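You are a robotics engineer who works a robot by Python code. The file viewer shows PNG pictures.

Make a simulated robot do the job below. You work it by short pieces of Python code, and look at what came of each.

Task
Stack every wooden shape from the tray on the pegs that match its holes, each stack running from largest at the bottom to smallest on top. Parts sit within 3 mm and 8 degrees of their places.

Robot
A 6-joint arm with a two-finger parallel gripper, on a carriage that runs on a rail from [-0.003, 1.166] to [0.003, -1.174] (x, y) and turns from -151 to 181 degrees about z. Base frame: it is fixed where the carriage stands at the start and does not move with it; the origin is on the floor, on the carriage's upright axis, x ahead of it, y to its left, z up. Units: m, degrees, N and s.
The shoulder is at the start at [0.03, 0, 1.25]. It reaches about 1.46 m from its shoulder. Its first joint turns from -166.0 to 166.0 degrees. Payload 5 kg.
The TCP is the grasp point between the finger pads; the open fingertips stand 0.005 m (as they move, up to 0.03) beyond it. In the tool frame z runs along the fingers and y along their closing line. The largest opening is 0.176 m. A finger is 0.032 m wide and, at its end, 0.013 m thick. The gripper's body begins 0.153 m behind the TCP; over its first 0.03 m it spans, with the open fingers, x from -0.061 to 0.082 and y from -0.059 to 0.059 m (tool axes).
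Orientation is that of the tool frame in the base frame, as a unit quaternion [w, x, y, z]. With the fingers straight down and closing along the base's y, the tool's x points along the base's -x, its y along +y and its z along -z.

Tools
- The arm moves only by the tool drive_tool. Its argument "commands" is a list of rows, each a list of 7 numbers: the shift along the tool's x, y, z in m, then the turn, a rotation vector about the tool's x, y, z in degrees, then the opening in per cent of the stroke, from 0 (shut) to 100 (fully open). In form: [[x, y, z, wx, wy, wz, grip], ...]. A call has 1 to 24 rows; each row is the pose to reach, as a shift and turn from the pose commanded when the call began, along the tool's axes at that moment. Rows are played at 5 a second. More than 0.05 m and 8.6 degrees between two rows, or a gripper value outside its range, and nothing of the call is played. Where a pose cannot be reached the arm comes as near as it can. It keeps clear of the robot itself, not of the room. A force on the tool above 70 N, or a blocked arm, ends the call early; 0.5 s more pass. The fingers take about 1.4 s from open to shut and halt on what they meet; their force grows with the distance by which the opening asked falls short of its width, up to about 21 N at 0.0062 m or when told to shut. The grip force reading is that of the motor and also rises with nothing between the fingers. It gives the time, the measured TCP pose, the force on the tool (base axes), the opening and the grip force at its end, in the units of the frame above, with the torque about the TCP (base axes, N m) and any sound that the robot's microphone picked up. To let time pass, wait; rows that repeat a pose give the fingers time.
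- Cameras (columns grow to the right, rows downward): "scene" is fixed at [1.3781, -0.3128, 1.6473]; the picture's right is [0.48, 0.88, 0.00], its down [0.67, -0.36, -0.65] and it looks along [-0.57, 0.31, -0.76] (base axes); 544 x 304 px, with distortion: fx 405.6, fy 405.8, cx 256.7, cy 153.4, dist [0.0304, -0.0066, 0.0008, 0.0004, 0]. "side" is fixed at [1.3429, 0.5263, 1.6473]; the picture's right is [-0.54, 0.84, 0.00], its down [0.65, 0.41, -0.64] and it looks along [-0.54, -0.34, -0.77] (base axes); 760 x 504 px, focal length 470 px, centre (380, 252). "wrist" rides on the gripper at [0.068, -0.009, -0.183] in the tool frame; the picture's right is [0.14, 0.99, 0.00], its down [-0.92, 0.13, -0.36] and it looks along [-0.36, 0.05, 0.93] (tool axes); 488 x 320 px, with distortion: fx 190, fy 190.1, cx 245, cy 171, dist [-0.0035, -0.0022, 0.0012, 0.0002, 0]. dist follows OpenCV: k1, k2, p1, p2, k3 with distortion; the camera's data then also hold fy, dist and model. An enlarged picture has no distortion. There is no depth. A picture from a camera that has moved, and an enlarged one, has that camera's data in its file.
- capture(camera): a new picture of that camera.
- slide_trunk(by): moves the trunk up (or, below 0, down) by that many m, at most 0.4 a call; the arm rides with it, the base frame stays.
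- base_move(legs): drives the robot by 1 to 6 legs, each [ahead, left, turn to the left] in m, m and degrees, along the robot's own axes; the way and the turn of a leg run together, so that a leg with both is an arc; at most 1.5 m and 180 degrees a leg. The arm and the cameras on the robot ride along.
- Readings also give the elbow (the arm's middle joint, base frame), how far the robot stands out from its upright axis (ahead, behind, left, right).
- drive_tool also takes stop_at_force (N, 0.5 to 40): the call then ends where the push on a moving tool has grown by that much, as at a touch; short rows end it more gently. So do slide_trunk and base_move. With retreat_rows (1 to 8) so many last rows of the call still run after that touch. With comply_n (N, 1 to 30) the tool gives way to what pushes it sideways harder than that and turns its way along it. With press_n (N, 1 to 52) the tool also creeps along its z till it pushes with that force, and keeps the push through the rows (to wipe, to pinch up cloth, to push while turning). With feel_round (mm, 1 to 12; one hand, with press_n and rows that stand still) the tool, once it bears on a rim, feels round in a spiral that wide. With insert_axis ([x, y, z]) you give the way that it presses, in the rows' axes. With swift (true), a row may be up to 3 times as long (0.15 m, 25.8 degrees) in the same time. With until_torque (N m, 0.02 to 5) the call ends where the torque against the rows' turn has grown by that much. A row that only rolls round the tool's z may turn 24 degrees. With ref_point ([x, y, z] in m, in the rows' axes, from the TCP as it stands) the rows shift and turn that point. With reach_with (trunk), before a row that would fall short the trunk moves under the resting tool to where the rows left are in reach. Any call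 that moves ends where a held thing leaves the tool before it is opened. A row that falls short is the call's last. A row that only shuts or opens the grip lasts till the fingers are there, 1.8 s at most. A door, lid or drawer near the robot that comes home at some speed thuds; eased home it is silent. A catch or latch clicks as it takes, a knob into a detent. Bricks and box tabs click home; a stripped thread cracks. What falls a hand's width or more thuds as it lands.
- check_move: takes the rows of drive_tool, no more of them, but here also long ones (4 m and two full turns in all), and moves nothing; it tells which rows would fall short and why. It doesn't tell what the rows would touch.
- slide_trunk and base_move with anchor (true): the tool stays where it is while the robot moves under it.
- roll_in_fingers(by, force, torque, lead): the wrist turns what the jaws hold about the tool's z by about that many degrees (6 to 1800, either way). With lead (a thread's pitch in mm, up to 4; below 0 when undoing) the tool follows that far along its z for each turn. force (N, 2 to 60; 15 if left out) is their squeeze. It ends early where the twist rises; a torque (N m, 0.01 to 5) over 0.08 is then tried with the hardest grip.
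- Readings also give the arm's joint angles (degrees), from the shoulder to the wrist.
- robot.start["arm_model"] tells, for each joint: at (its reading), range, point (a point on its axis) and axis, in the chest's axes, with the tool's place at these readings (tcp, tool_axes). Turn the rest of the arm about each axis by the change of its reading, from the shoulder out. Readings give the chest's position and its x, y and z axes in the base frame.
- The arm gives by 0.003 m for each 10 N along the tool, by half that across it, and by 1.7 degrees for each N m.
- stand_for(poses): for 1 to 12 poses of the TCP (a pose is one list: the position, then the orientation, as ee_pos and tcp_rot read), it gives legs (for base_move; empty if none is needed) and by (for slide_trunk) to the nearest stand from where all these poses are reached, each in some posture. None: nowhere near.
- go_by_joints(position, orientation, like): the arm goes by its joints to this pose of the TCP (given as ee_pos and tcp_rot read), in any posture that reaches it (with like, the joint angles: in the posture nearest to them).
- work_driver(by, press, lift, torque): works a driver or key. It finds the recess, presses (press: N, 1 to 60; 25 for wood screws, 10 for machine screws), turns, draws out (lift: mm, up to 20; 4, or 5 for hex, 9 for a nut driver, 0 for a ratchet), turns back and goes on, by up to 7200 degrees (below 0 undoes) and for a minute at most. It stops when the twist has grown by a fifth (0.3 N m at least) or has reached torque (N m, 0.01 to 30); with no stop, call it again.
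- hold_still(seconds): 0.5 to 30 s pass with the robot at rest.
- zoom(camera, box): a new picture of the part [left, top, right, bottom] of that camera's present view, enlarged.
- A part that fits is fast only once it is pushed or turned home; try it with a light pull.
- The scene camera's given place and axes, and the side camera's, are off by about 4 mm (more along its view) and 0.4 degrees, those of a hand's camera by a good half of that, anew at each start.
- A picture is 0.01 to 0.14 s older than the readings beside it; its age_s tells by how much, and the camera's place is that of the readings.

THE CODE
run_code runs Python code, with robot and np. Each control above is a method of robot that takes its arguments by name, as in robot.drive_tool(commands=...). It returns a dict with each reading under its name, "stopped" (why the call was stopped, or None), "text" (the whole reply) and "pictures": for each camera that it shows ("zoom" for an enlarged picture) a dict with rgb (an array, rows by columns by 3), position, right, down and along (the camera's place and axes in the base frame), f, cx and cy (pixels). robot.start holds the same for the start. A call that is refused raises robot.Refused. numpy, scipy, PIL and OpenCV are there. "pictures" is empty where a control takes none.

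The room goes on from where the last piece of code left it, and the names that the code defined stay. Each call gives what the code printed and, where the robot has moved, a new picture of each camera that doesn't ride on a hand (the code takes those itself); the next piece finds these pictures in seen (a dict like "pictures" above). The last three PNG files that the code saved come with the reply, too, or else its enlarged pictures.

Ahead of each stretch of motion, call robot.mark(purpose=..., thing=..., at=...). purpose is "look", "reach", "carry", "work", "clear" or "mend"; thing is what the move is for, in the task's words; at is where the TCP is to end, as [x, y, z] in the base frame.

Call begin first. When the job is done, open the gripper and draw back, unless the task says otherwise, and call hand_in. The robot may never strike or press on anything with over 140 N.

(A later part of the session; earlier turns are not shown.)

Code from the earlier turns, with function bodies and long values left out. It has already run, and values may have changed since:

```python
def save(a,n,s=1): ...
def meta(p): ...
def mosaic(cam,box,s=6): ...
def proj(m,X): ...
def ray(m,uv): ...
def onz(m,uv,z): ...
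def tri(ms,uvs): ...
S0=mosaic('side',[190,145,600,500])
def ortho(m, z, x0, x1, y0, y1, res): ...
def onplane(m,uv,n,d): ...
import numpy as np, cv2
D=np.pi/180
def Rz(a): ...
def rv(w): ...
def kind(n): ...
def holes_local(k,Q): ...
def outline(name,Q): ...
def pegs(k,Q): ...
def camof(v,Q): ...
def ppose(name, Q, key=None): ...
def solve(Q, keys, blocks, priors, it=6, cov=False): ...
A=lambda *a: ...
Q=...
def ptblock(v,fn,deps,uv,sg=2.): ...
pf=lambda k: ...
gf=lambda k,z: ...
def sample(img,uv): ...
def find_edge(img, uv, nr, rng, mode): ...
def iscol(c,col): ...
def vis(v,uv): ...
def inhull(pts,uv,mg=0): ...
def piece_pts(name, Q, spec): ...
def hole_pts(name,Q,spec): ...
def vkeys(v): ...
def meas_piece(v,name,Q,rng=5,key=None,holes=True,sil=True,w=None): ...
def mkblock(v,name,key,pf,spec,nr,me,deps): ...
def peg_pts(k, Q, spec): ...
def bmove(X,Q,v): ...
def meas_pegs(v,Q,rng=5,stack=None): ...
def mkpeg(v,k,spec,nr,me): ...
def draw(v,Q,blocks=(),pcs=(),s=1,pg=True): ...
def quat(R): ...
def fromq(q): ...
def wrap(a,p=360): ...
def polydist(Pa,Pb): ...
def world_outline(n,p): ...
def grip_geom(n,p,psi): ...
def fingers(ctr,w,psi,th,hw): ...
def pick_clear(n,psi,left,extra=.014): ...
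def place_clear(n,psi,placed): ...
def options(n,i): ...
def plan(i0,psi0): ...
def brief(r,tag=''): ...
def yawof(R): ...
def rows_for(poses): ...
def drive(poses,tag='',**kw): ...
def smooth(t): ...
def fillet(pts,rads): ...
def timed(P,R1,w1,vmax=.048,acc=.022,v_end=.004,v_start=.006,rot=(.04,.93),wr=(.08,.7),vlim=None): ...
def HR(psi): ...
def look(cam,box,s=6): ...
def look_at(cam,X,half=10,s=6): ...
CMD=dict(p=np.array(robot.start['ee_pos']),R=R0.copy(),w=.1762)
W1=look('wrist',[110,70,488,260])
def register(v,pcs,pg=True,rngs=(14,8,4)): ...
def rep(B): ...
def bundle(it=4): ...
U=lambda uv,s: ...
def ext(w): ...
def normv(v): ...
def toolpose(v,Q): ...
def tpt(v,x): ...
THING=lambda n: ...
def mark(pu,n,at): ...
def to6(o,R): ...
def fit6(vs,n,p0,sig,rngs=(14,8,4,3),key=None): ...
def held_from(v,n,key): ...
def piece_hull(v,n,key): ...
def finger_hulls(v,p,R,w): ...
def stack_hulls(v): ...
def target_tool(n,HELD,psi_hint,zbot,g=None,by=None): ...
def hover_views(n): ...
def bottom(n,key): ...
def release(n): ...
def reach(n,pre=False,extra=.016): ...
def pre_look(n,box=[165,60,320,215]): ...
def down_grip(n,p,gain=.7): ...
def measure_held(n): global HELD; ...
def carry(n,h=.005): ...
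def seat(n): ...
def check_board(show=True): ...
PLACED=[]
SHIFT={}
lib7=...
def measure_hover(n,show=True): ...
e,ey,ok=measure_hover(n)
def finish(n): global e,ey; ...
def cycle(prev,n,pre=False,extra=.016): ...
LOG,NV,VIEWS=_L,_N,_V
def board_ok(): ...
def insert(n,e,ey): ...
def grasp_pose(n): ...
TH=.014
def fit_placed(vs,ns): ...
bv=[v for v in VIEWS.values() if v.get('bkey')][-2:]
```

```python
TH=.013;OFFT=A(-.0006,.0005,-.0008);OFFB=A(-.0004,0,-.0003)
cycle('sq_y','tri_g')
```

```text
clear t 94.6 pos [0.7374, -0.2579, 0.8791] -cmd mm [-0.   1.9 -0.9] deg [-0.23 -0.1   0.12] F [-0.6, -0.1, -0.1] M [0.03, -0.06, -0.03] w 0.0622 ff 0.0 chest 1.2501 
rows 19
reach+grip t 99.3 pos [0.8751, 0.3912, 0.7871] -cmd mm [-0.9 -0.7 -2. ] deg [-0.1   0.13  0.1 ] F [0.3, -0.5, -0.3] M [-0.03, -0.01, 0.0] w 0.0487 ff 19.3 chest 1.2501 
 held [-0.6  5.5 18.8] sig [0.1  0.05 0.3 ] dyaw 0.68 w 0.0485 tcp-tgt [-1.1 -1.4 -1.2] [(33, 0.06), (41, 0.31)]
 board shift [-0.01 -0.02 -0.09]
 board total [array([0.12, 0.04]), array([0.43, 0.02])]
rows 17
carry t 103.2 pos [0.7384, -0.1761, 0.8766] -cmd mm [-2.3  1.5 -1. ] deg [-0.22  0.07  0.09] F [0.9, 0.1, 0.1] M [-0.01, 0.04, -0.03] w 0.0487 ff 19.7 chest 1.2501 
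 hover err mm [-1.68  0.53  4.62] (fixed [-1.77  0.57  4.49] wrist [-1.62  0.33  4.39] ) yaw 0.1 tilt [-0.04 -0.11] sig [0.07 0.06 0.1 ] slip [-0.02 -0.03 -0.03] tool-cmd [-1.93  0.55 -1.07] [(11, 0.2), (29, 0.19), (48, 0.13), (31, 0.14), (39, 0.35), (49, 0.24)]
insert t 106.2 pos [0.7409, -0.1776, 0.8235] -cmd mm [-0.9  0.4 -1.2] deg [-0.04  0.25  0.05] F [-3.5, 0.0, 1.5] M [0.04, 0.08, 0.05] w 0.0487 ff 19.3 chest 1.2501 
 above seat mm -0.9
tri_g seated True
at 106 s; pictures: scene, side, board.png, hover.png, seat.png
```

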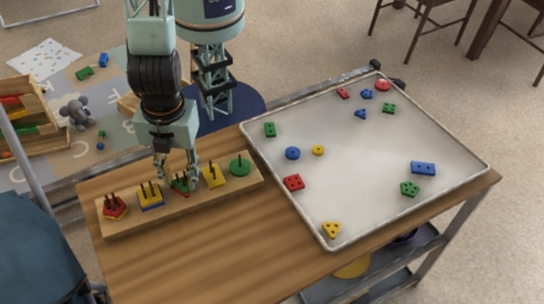

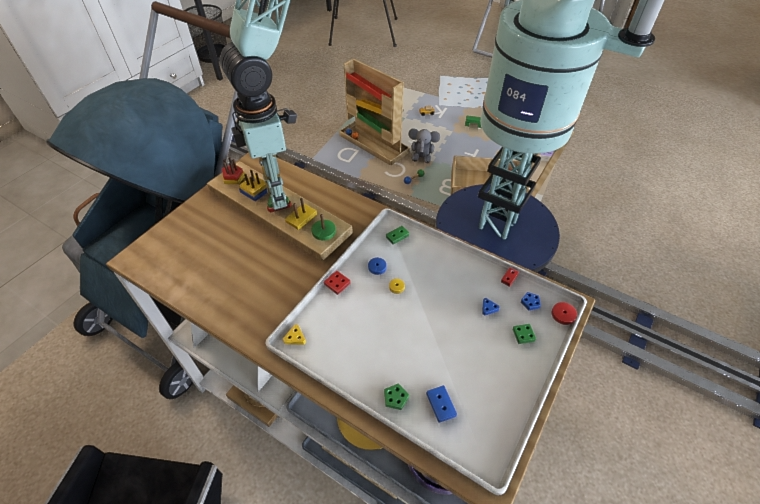

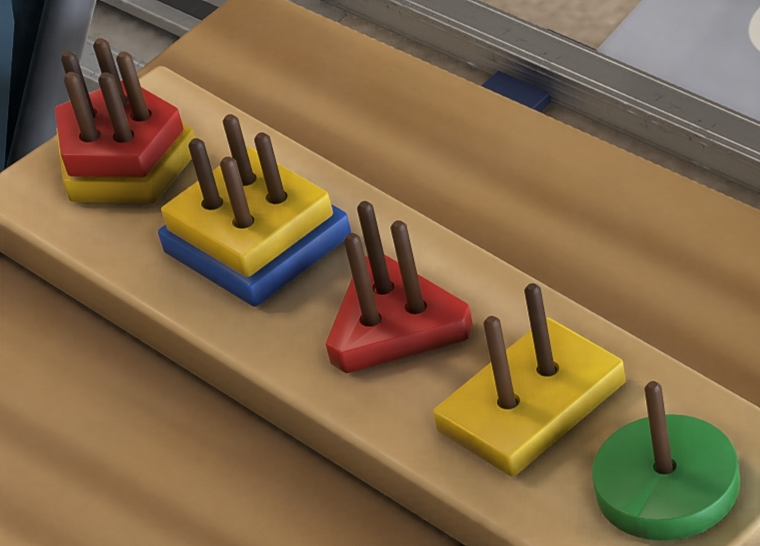

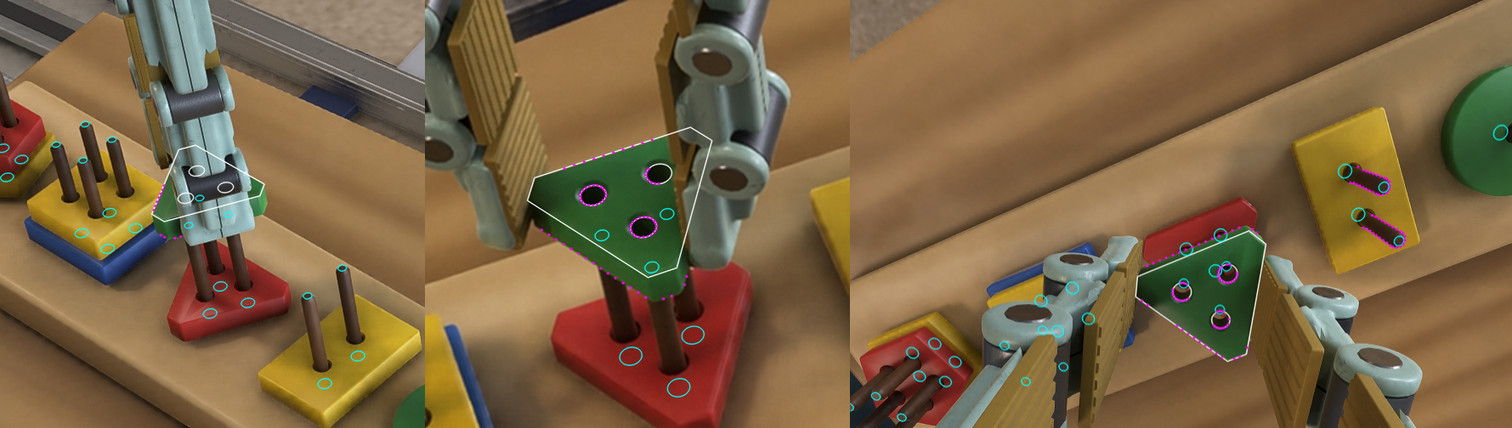

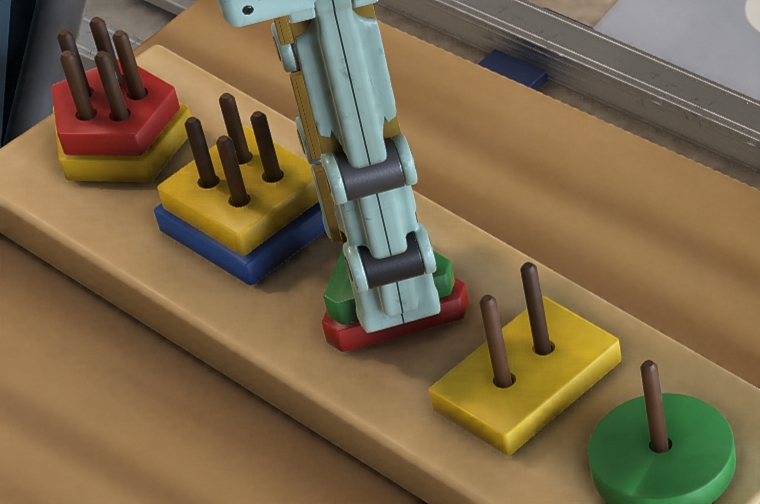

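```python
cycle('tri_g','rect_b')
```

```text
clear t 108.1 pos [0.7416, -0.1791, 0.879] -cmd mm [-0.2 -1.1 -1. ] deg [-0.04  0.25  0.05] F [0.6, 0.1, 0.0] M [0.02, 0.05, 0.0] w 0.0592 ff 0.1 chest 1.2501 
rows 19
reach+grip t 112.8 pos [0.982, 0.4337, 0.7869] -cmd mm [-1.7  0.8 -1.9] deg [-0.11  0.04  0.23] F [-0.2, -0.4, -0.2] M [0.04, -0.04, 0.01] w 0.0619 ff 20.1 chest 1.2501 
 held [-0.4 -0.2 18.5] sig [0.09 0.06 0.28] dyaw 0.05 w 0.0615 tcp-tgt [-1.3  0.1 -1.4] [(40, 0.09), (36, 0.32)]
 board shift [ 0.34  0.03 -0.55]
 board total [array([0.56, 0.06]), array([0.68, 0.05])]
rows 17
carry t 116.7 pos [0.7519, -0.0902, 0.8769] -cmd mm [ 0.1  2.1 -0.4] deg [ 0.08  0.08 -0.15] F [-0.1, -0.8, 0.7] M [0.0, -0.01, 0.0] w 0.0619 ff 20.6 chest 1.2501 
 hover err mm [0.87 0.73 4.66] (fixed [0.83 0.67 4.61] wrist [0.91 2.08 4.15] ) yaw -0.07 tilt [ 0.15 -0.  ] sig [0.09 0.06 0.1 ] slip [-0.01  0.01  0.08] tool-cmd [ 0.52  0.76 -0.4 ] [(28, 0.18), (28, 0.19), (20, 0.17), (40, 0.19), (33, 0.33), (4, 4.57), (5, 0.4)]
HOVER?
at 117 s; pictures: scene, side, held.png, board.png, hover.png
```

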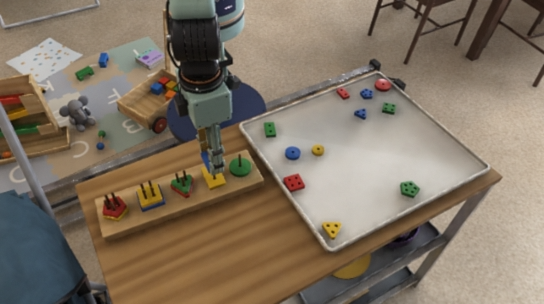

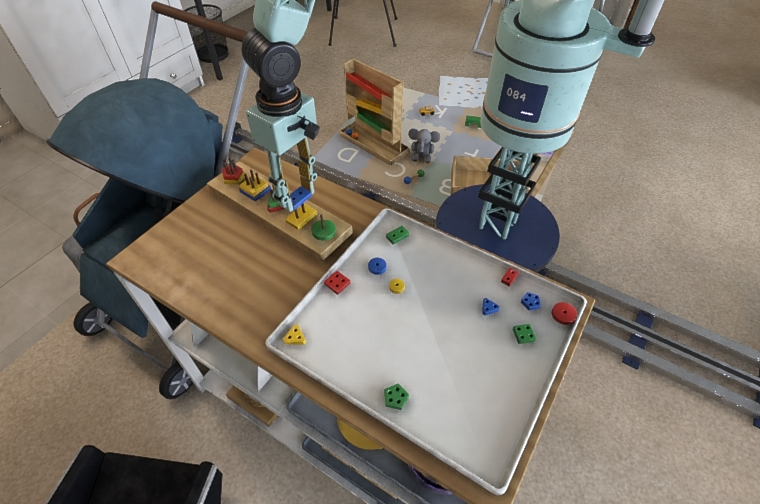

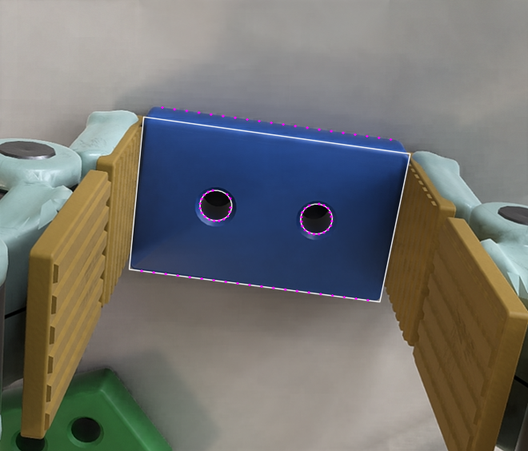

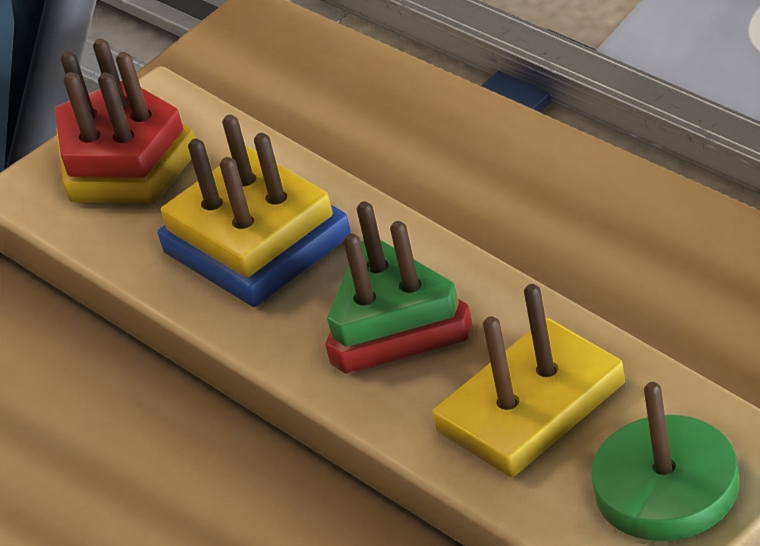

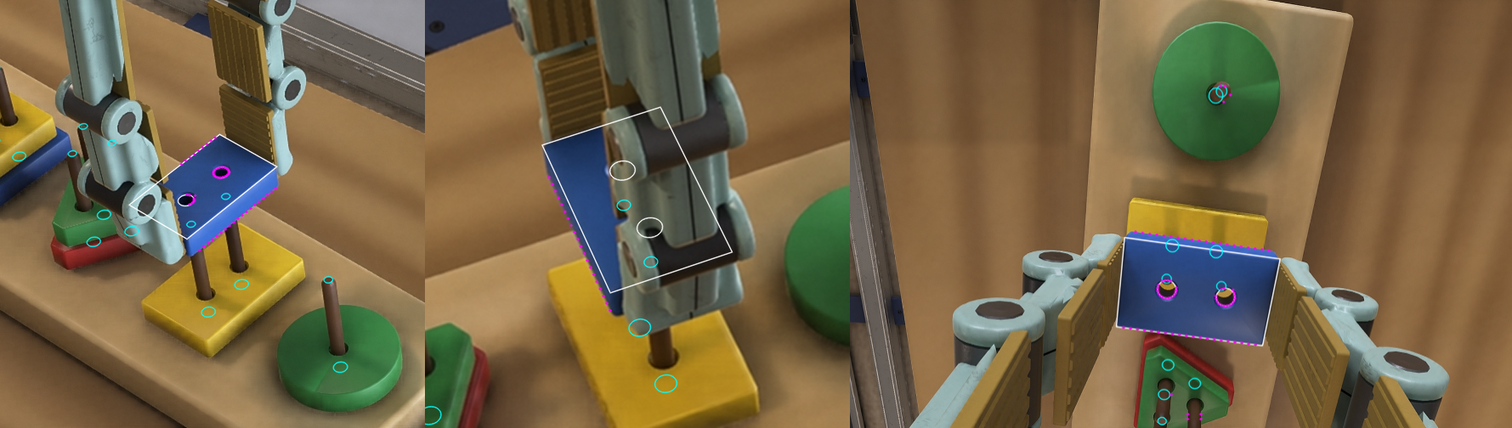

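```python
lib7=lib7.replace("ok=np.linalg.norm((bf-bw)[:2])<.001 and","ok=np.linalg.norm((bf-bw)[:2])<(.001 if sum(len(f.me) for d,f in Bp)>30 else .002) and sg[:2].max()<.00025 and");exec(lib7)
n='rect_b';print(insert(n,e,ey))
save(look_at('side',np.r_[Q['g_'+kind(n)],.81],1)['rgb'],'seat.png')
# rim near the red disc and the other tight ones
ms=camof(S0,Q);mw=camof(W1,Q)
def plan_img(m,n,a,shift,extra,z=.767,h=.06):
    p=Q['p_'+n];res=.00025;im=ortho(m,z,p[0]-h,p[0]+h,p[1]-h,p[1]+h,res)[:470,:470].copy()
    ctr,w=grip_geom(n,p,a);ctr=ctr+shift*np.array([np.cos(a*D),np.sin(a*D)])
    for F in fingers(ctr,w+extra,a,.0135,.0165):
        cv2.polylines(im,[np.round((F[[0,1,3,2]]-p[:2]+h)[:,::-1]/res).astype(np.int32)],True,(255,0,255),1,cv2.LINE_AA)
    return im
save(np.vstack([np.hstack([plan_img(ms,'circ_r',-90,.003,.014),plan_img(ms,'rect_r',-4,.005,.014),plan_img(ms,'sq_r',-98.4,-.005,.012)]),np.hstack([plan_img(mw,'tri_y',-59.2,-.007,.010),plan_img(ms,'tri_y',-59.2,-.007,.010),plan_img(mw,'tri_y',60.8,.007,.010)])]),'a.png')
```

```text
insert t 119.8 pos [0.752, -0.0922, 0.825] -cmd mm [0.7 0.6 0.6] deg [ 0.25  0.07 -0.03] F [-0.2, 3.2, -0.2] M [0.02, -0.02, 0.02] w 0.0619 ff 20.7 chest 1.2501 
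 above seat mm 0.9
True
at 120 s; pictures: scene, side, seat.png, a.png
```

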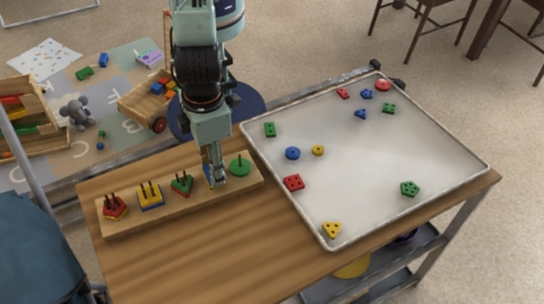

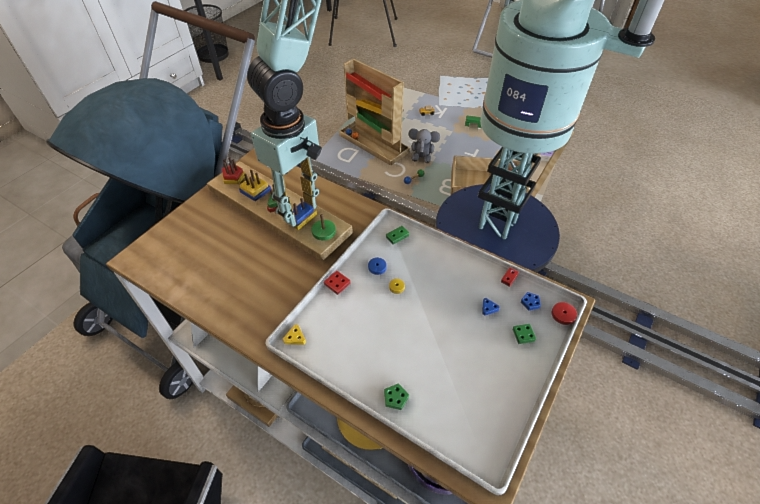

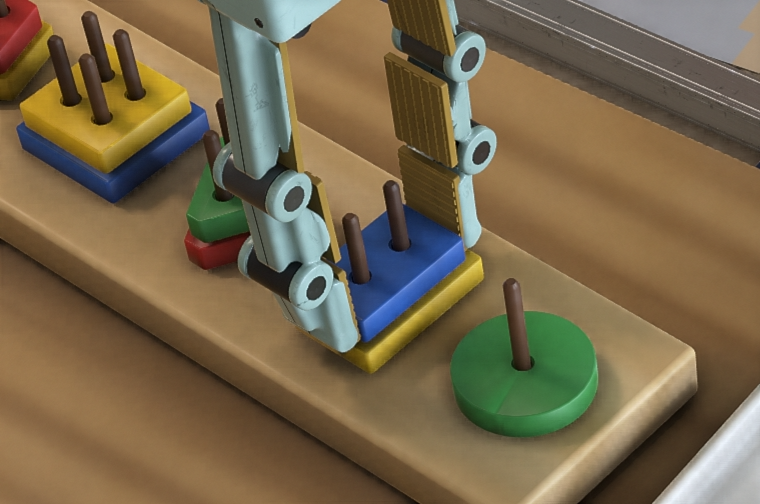

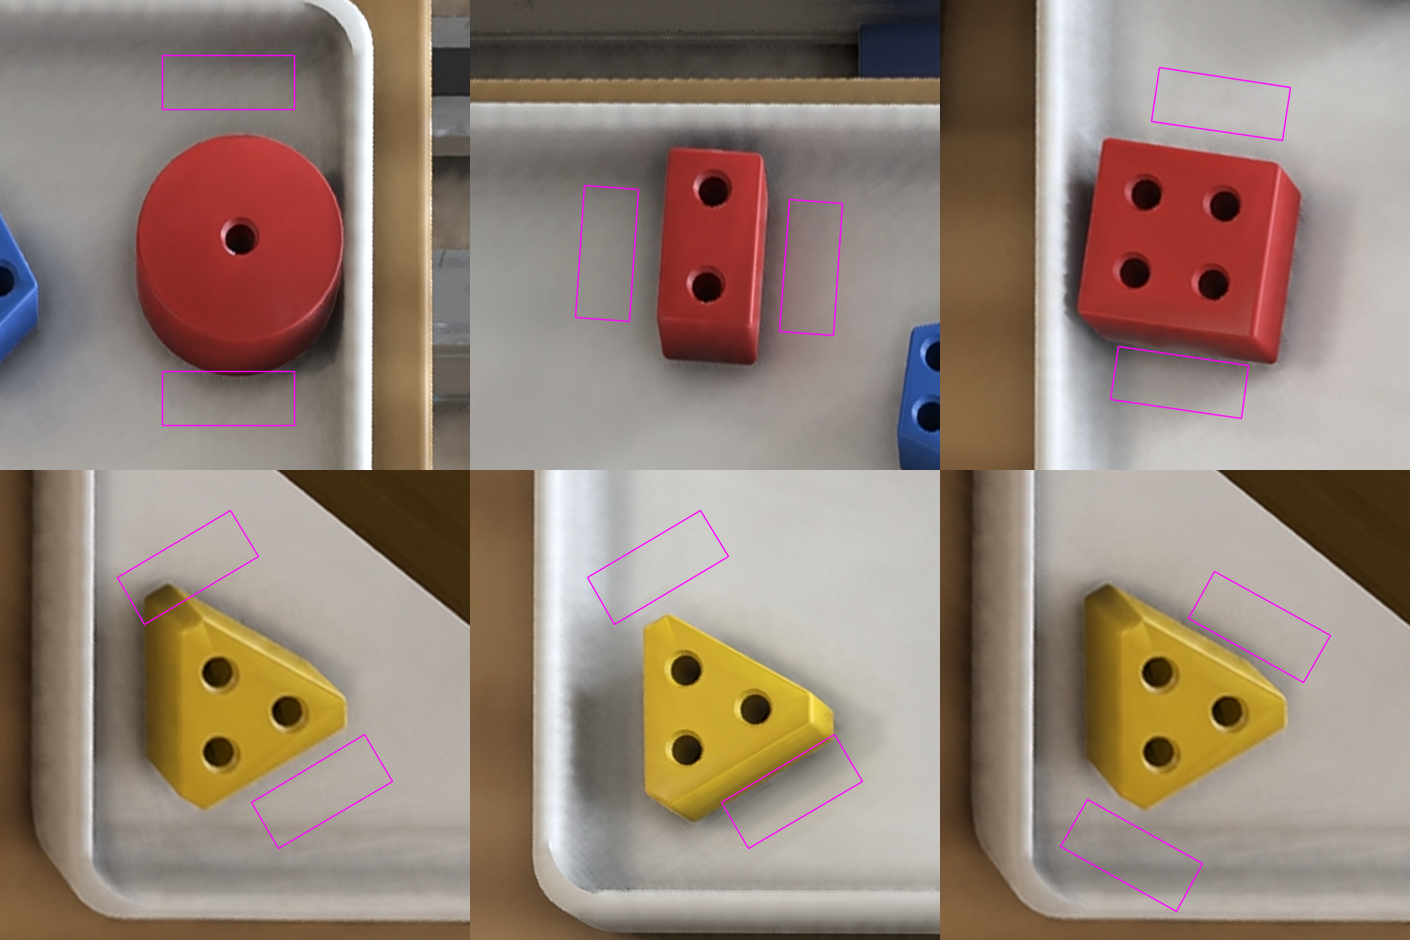

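```python
SHIFT.update(circ_r=.003,rect_r=.005,sq_r=-.004,tri_y=-.008)
cycle('rect_b','circ_r',extra=.014)
```

```text
clear t 121.6 pos [0.7514, -0.093, 0.8797] -cmd mm [ 0.1 -0.2 -0.3] deg [ 0.08 -0.08 -0.03] F [0.4, -0.4, -0.9] M [0.01, 0.08, 0.0] w 0.0712 ff 0.0 chest 1.2501 
rows 19
reach+grip t 126.2 pos [0.6571, 0.5633, 0.7883] -cmd mm [-0.2  0.2 -0.8] deg [-0.16 -0.    0.16] F [-0.5, 0.5, 0.3] M [-0.04, 0.0, 0.02] w 0.0516 ff 19.4 chest 1.2501 
 held [ 4.  -0.1 19.3] sig [0.04 0.13 0.32] dyaw 0.0 w 0.0515 tcp-tgt [-0.5 -0.6 -0. ] [(25, 0.17), (20, 0.2)]
 board shift [ 0.01  0.01 -0.17]
 board total [array([0.59, 0.07]), array([0.66, 0.07])]
rows 17
carry t 130.1 pos [0.7623, -0.0178, 0.879] -cmd mm [1.3 0.9 0.9] deg [-0.21  0.09 -0.03] F [0.3, 0.4, -0.7] M [-0.02, -0.05, 0.01] w 0.0516 ff 19.5 chest 1.2501 
 hover err mm [1.36 0.05 5.91] (fixed [1.37 0.06 5.9 ] wrist [ 0.28 -0.09  6.69] ) yaw 0 tilt [-0.1   0.22] sig [0.11 0.08 0.14] slip [ 0.26 -0.08 -0.58] tool-cmd [1.18 0.06 0.3 ] [(15, 0.32), (27, 0.11), (20, 0.18), (37, 0.52), (16, 0.99)]
insert t 133.0 pos [0.7594, -0.019, 0.824] -cmd mm [-0.8 -0.2 -0.3] deg [-0.11  0.04 -0.03] F [-0.2, 1.0, 5.4] M [0.04, 0.04, -0.01] w 0.0516 ff 19.2 chest 1.2502 
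 above seat mm -0.9
circ_r seated True
at 133 s; pictures: scene, side, board.png, hover.png, seat.png
```

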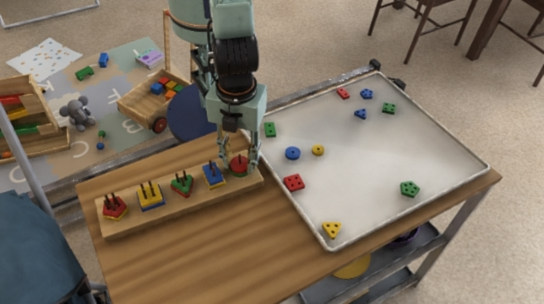

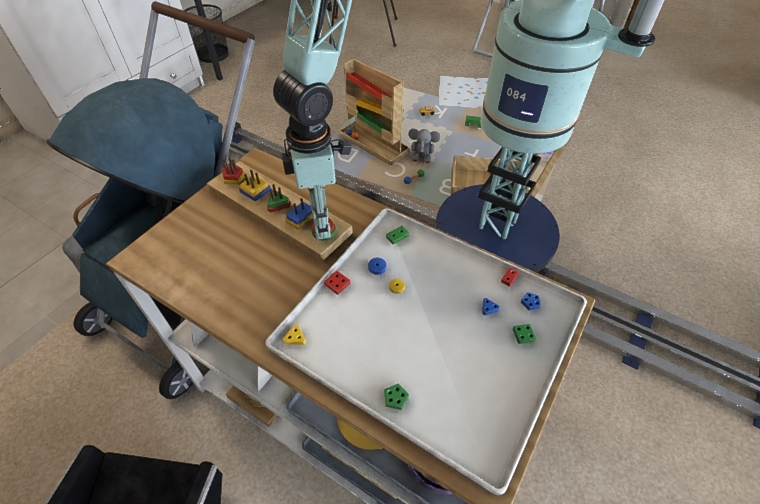

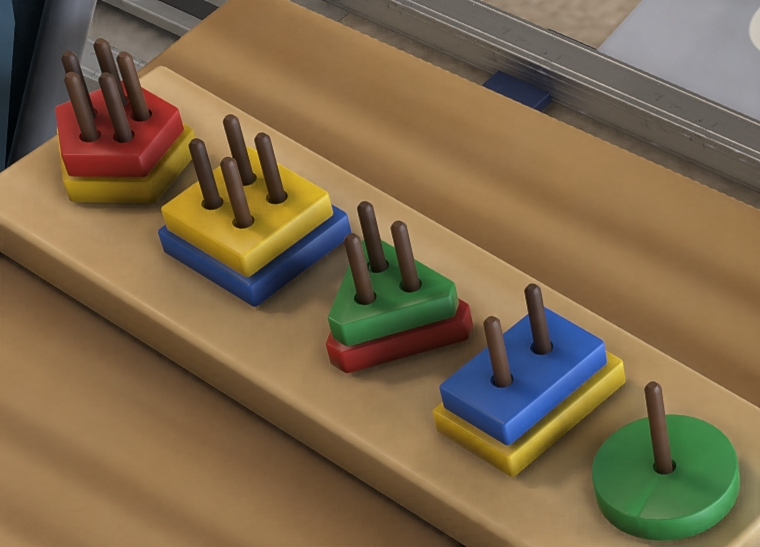

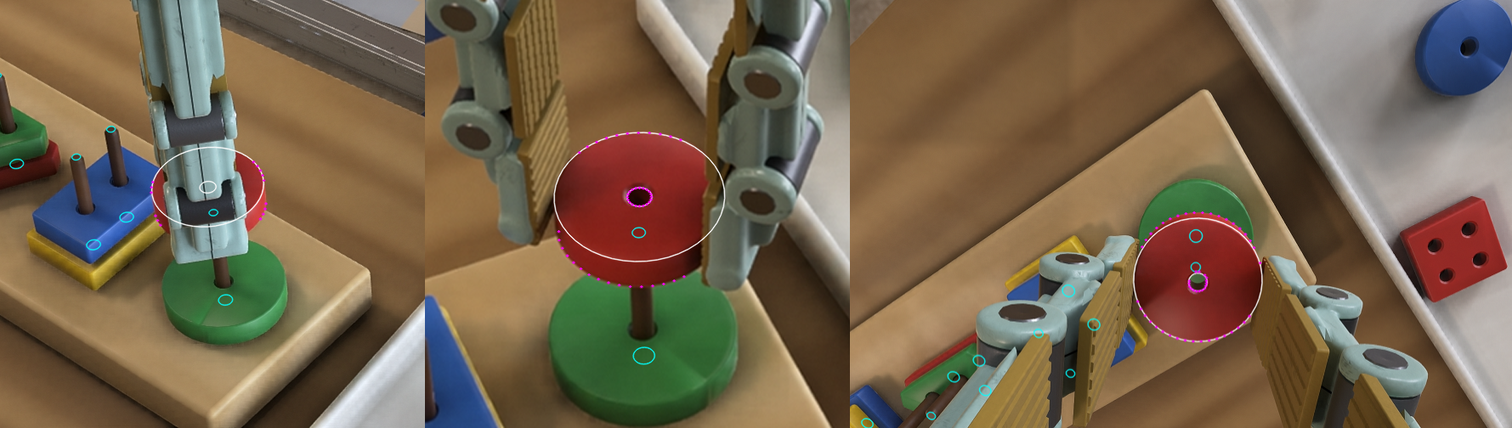

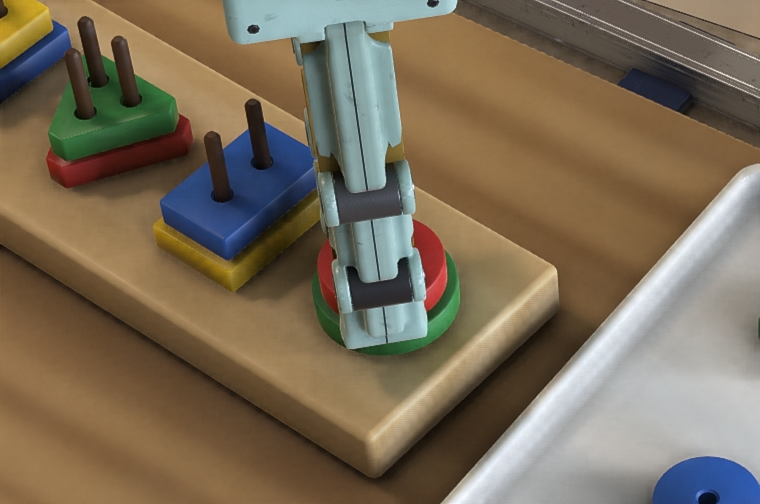

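```python
cycle('circ_r','pent_g')
```

```text
clear t 134.9 pos [0.7601, -0.0179, 0.8803] -cmd mm [-0.1  0.9  0.3] deg [-0.3  -0.12 -0.03] F [0.4, 0.1, -0.7] M [0.04, 0.01, 0.0] w 0.0615 ff 0.1 chest 1.2501 
rows 15
reach+grip t 138.9 pos [1.0184, 0.3486, 0.7881] -cmd mm [-1.  -0.6 -1. ] deg [0.11 0.   0.01] F [-0.7, 0.7, -1.0] M [-0.01, 0.01, 0.0] w 0.0478 ff 19.5 chest 1.2501 
 held [-0.3  2.1 19. ] sig [0.11 0.04 0.31] dyaw -0.11 w 0.0475 tcp-tgt [-0.8 -1.6 -0.7] [(27, 0.06), (57, 0.25)]
 board shift [-0.03 -0.04 -0.  ]
 board total [array([0.56, 0.03]), array([0.63, 0.03])]
rows 21
carry t 143.5 pos [0.7287, -0.3464, 0.8779] -cmd mm [0.5 1.3 0.1] deg [-0.1   0.06  0.05] F [-0.4, -1.1, 0.2] M [0.0, 0.01, 0.02] w 0.0478 ff 19.2 chest 1.2501 
 hover err mm [0.98 0.34 5.24] (fixed [1.21 0.3  5.38] wrist [0.81 0.39 5.75] ) yaw -0.01 tilt [0.1  0.38] sig [0.08 0.06 0.09] slip [ 0.07  0.01 -0.22] tool-cmd [0.6  0.38 0.03] [(9, 0.05), (12, 0.49), (15, 0.18), (28, 0.1), (37, 0.23), (56, 0.34), (65, 0.22)]
insert t 145.9 pos [0.7266, -0.3476, 0.8373] -cmd mm [-0.9  0.3 -0.1] deg [-0.04  0.16  0.14] F [0.6, -0.4, 0.4] M [0.04, 0.0, 0.0] w 0.0478 ff 19.5 chest 1.2501 
 above seat mm -0.3
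pent_g seated True
at 146 s; pictures: scene, side, board.png, hover.png, seat.png
```

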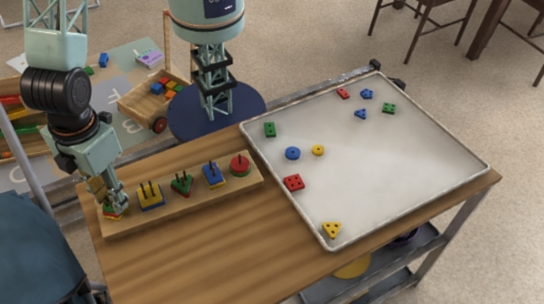

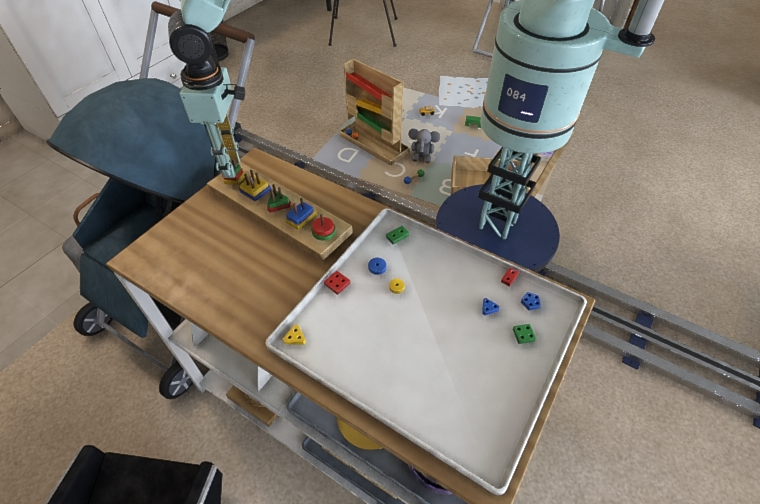

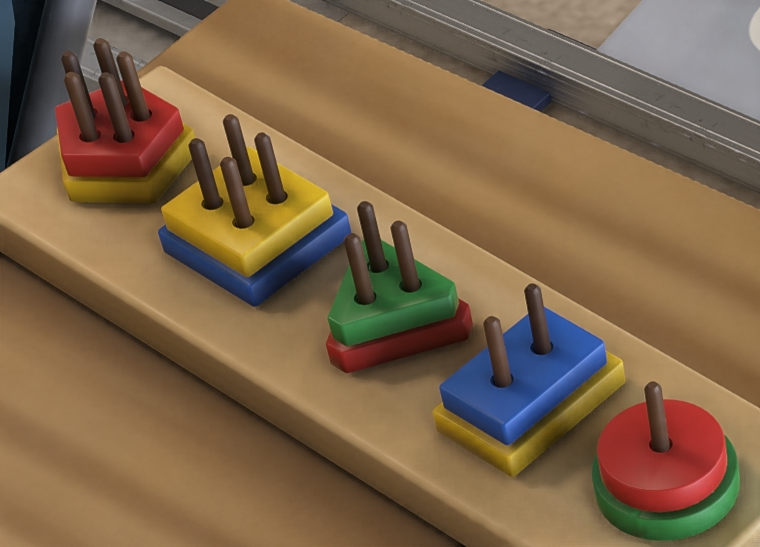

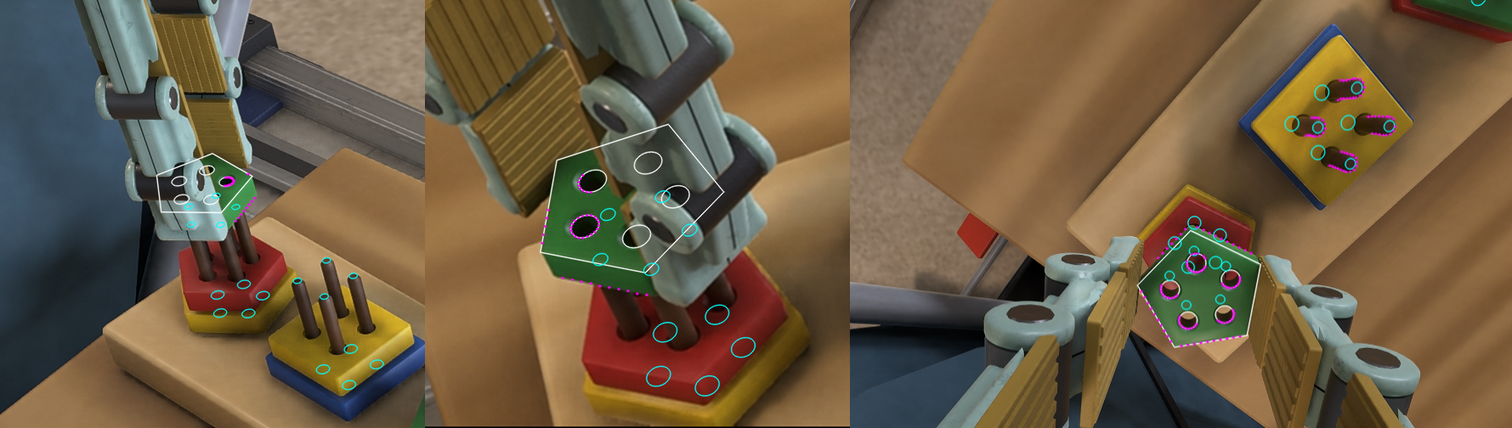

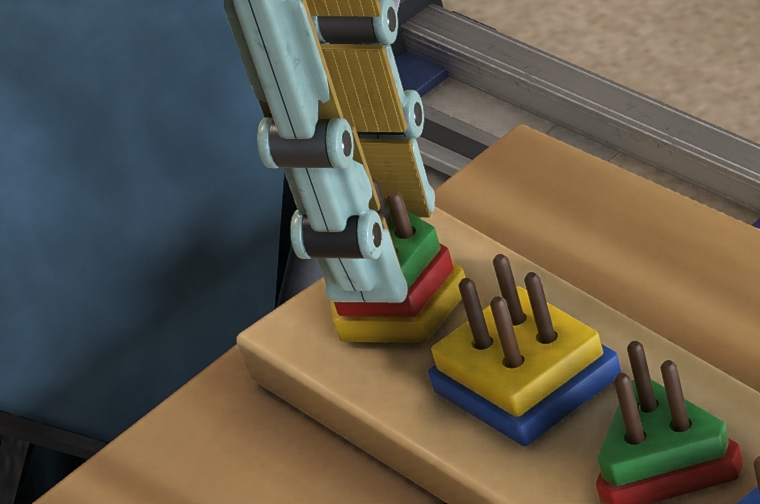

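```python
SHIFT['sq_r']=-.0045;OFFT=A(-.0007,.0002,-.0009);OFFB=A(0,.0001,-.0002)
cycle('pent_g','sq_r',extra=.013)
```

```text
clear t 147.4 pos [0.7267, -0.3469, 0.88] -cmd mm [-0.8  1.   0. ] deg [-0.1   0.06  0.14] F [0.4, 0.0, 0.0] M [0.02, 0.05, -0.01] w 0.0579 ff 0.1 chest 1.2501 
rows 15
reach+grip t 151.2 pos [0.8577, 0.0992, 0.7878] -cmd mm [-0.4  0.1 -1.5] deg [-0.06  0.25  0.29] F [-0.2, -0.6, 1.0] M [-0.02, -0.02, -0.01] w 0.0455 ff 20.1 chest 1.2501 
 held [-4.  -0.3 20.1] sig [0.05 0.09 0.25] dyaw -0.14 w 0.0448 tcp-tgt [-1.1  0.   0.2] [(30, 0.11), (80, 0.31)]
 board shift [ 0.04  0.03 -0.14]
 board total [array([0.62, 0.06]), array([0.64, 0.06])]
rows 13
carry t 154.3 pos [0.7369, -0.2547, 0.8779] -cmd mm [-0.7  1.6 -0.9] deg [-0.17 -0.16 -0.22] F [-0.5, -0.4, -0.4] M [0.0, -0.04, 0.02] w 0.0455 ff 19.6 chest 1.2501 
 hover err mm [-0.92  0.3   3.59] (fixed [-0.84  0.24  3.6 ] wrist [-1.06  0.39  4.36] ) yaw -0.16 tilt [ 0.2  -0.31] sig [0.08 0.07 0.1 ] slip [-0.07  0.01  0.07] tool-cmd [-1.01  0.59 -1.38] [(19, 0.11), (53, 0.32), (16, 0.07), (30, 0.17), (61, 0.38), (14, 0.87)]
insert t 156.7 pos [0.738, -0.2569, 0.8401] -cmd mm [-0.2 -0.4  0.4] deg [0.08 0.08 0.17] F [0.7, 2.2, -0.5] M [0.05, 0.07, -0.07] w 0.0455 ff 20.0 chest 1.2501 
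 above seat mm 1.3
sq_r seated True
at 157 s; pictures: scene, side, board.png, hover.png, seat.png
```

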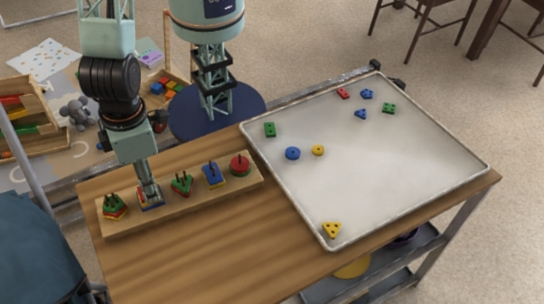

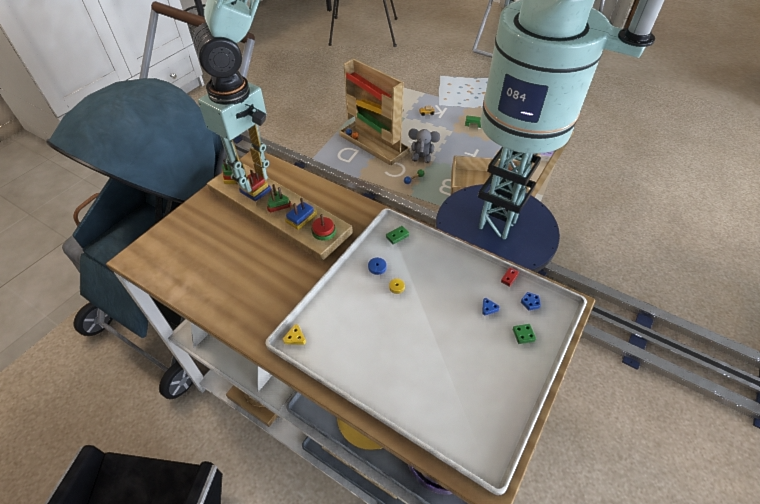

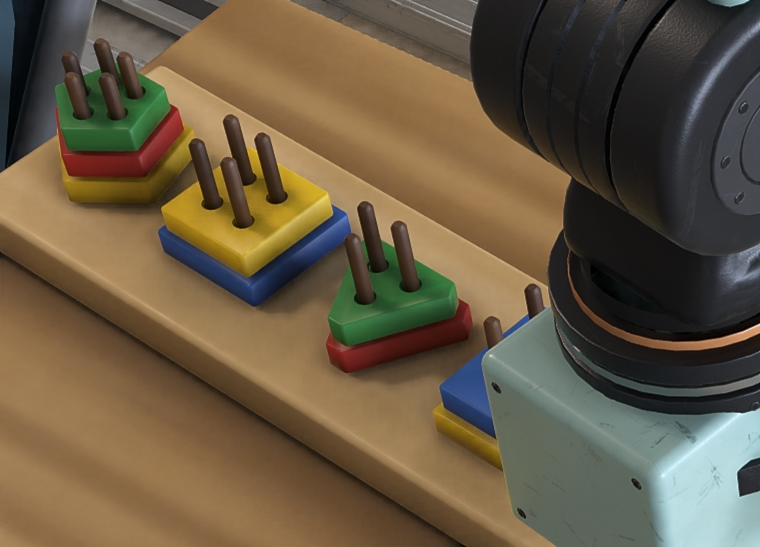

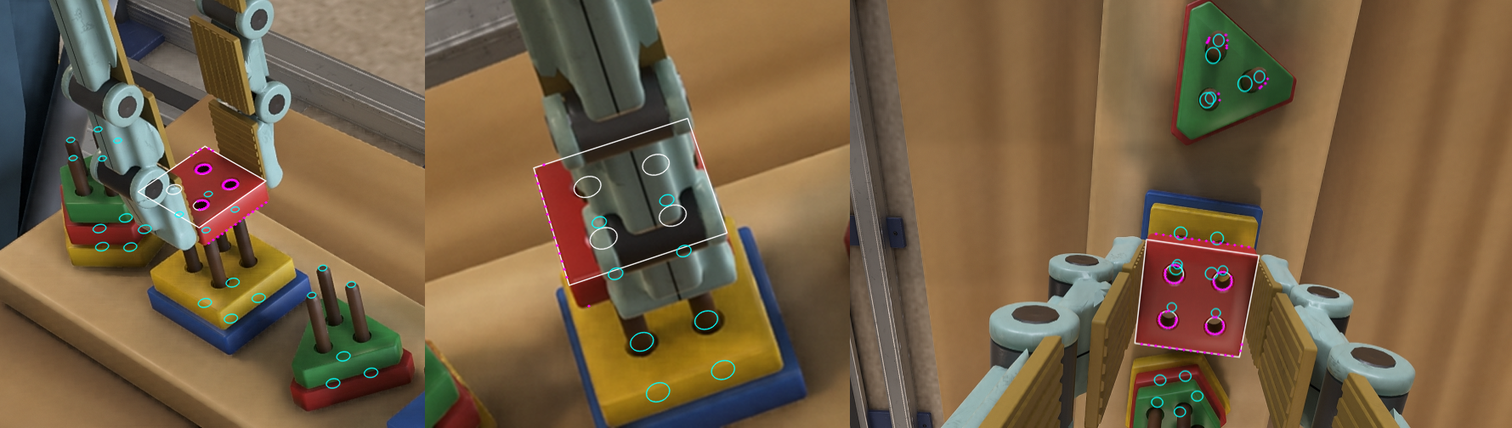

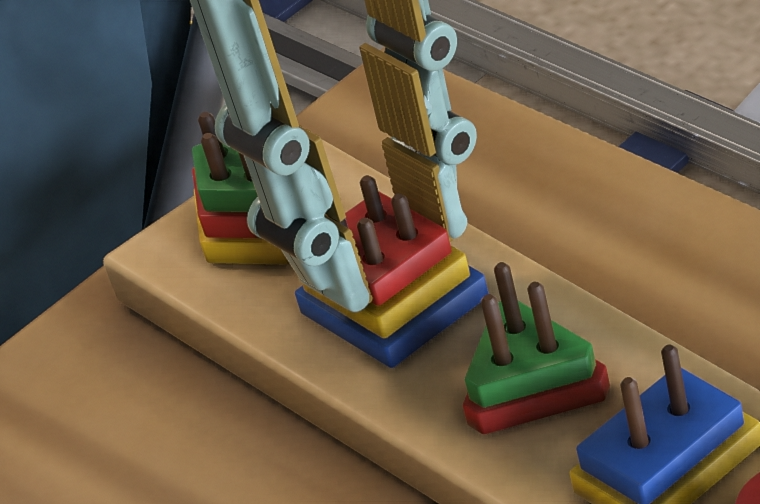

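```python
release('sq_r');n='tri_y'
reach(n,pre=True,extra=.010)
v,p=pre_look(n)
print((grasp_pose(n)[0]-p)*1000)
save(look_at('side',np.r_[Q['p_'+n][:2],.78],1)['rgb'],'a.png')
save(look_at('scene',np.r_[Q['p_'+n][:2],.78],1)['rgb'],'b.png',1.5)
```

```text
clear t 158.4 pos [0.7367, -0.2557, 0.879] -cmd mm [-1.5  0.8 -1. ] deg [-0.09 -0.24  0.01] F [0.3, 0.1, -0.5] M [-0.03, 0.02, -0.03] w 0.0558 ff 0.0 chest 1.2501 
rows 13 with stop
pre t 161.4 pos [1.0131, 0.1077, 0.8105] -cmd mm [ 1.   1.2 -0.8] deg [0.11 0.2  0.03] F [-0.1, -0.2, 0.3] M [-0.05, -0.03, 0.02] w 0.0525 ff 0.1 chest 1.2501 
 tool-cmd [ 1.4  0.7 -0.7] view [ 1.2 -1.  -0.4 -0.  -0.  -0. ] [('tri_y:piece_pts', 45, 0.28), ('tri_y:hole_pts', 60, 0.18)]
[ -2.0743  -0.4792 -22.1895]
at 161 s; pictures: scene, side, pre.png, a.png, b.png
```

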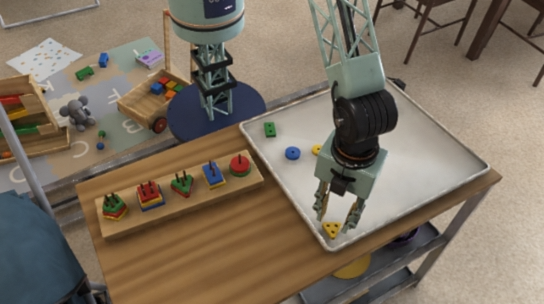

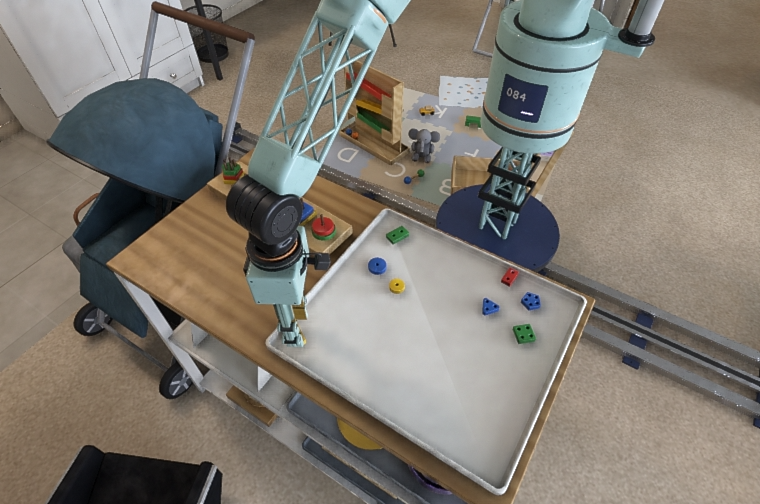

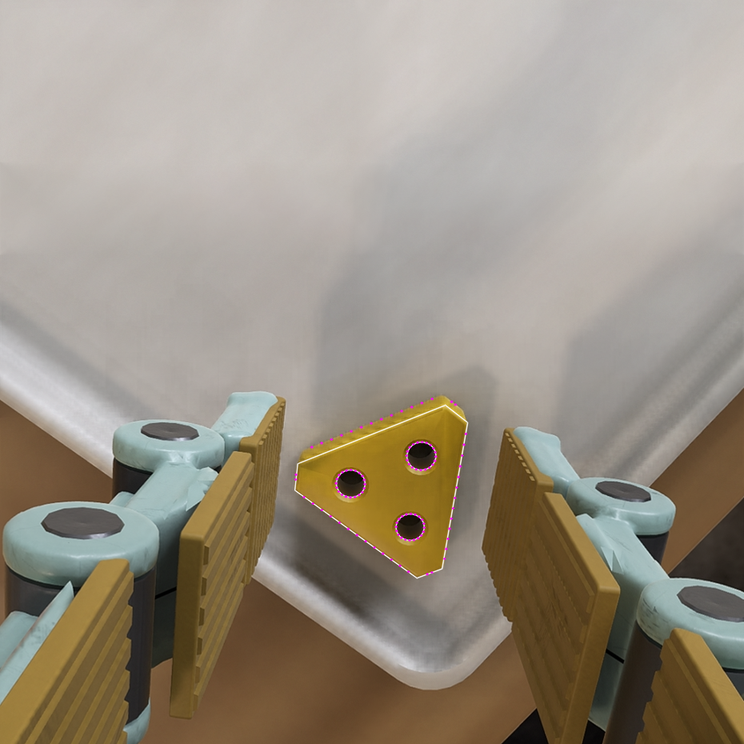

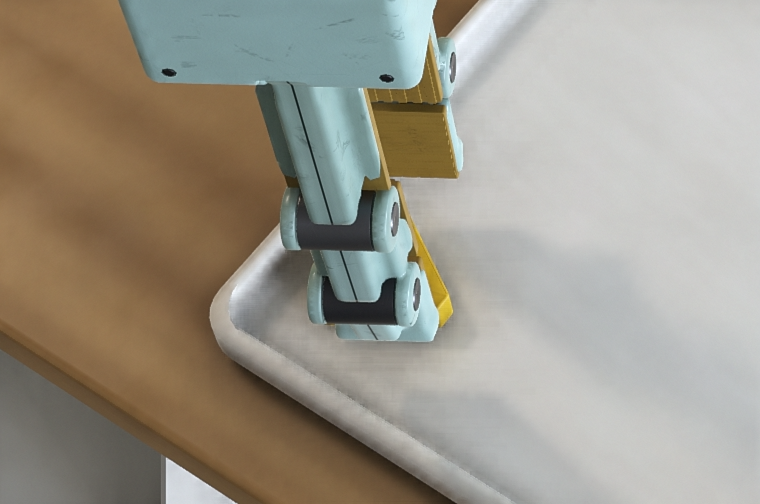

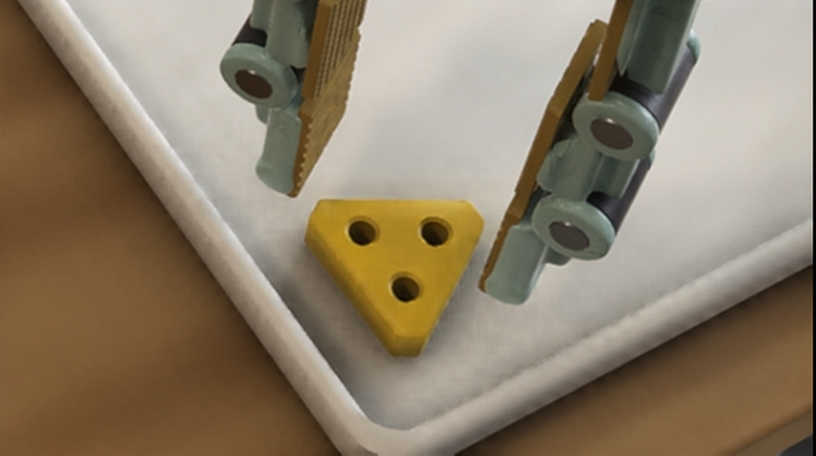

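```python
down_grip(n,p,gain=.5)
if abs(np.array(CMD['last']['ft_force'])).max()<4: finish(n)
```

```text
grip t 162.9 pos [1.0116, 0.1079, 0.7881] -cmd mm [ 0.5  1.7 -1.1] deg [ 0.    0.   -0.23] F [0.1, 0.0, 0.2] M [-0.02, -0.02, 0.01] w 0.0421 ff 20.4 chest 1.2501 
 held [-7.5  4.6 19.4] sig [0.08 0.09 0.3 ] dyaw -0.28 w 0.0419 tcp-tgt [-1.   0.3  0.2] [(33, 0.06), (60, 0.23)]
 board shift [-0.03 -0.07  0.19]
 board total [array([ 0.55, -0.  ]), array([ 0.64, -0.01])]
rows 13
carry t 166.0 pos [0.7347, -0.1734, 0.8785] -cmd mm [-0.9 -0.3  0.4] deg [-0.22  0.07  0.12] F [0.0, 0.7, -0.4] M [0.01, 0.0, -0.01] w 0.0421 ff 20.1 chest 1.2501 
 hover err mm [-0.35 -1.48  3.6 ] (fixed [-0.38 -1.42  3.56] wrist [-0.7  -1.7   4.72] ) yaw 0.21 tilt [-0.14  0.14] sig [0.08 0.07 0.11] slip [ 0.03 -0.01 -0.09] tool-cmd [-0.32 -1.29 -1.57] [(8, 0.28), (7, 0.12), (14, 0.2), (45, 0.2), (33, 0.11), (45, 0.2), (37, 0.79)]
insert t 168.4 pos [0.7356, -0.1721, 0.8391] -cmd mm [-0.2  0.   0.1] deg [-0.07  0.14  0.1 ] F [0.3, -0.1, -0.1] M [-0.01, 0.05, 0.0] w 0.0421 ff 20.6 chest 1.2501 
 above seat mm 1.0
tri_y seated True
at 168 s; pictures: scene, side, board.png, hover.png, seat.png
```

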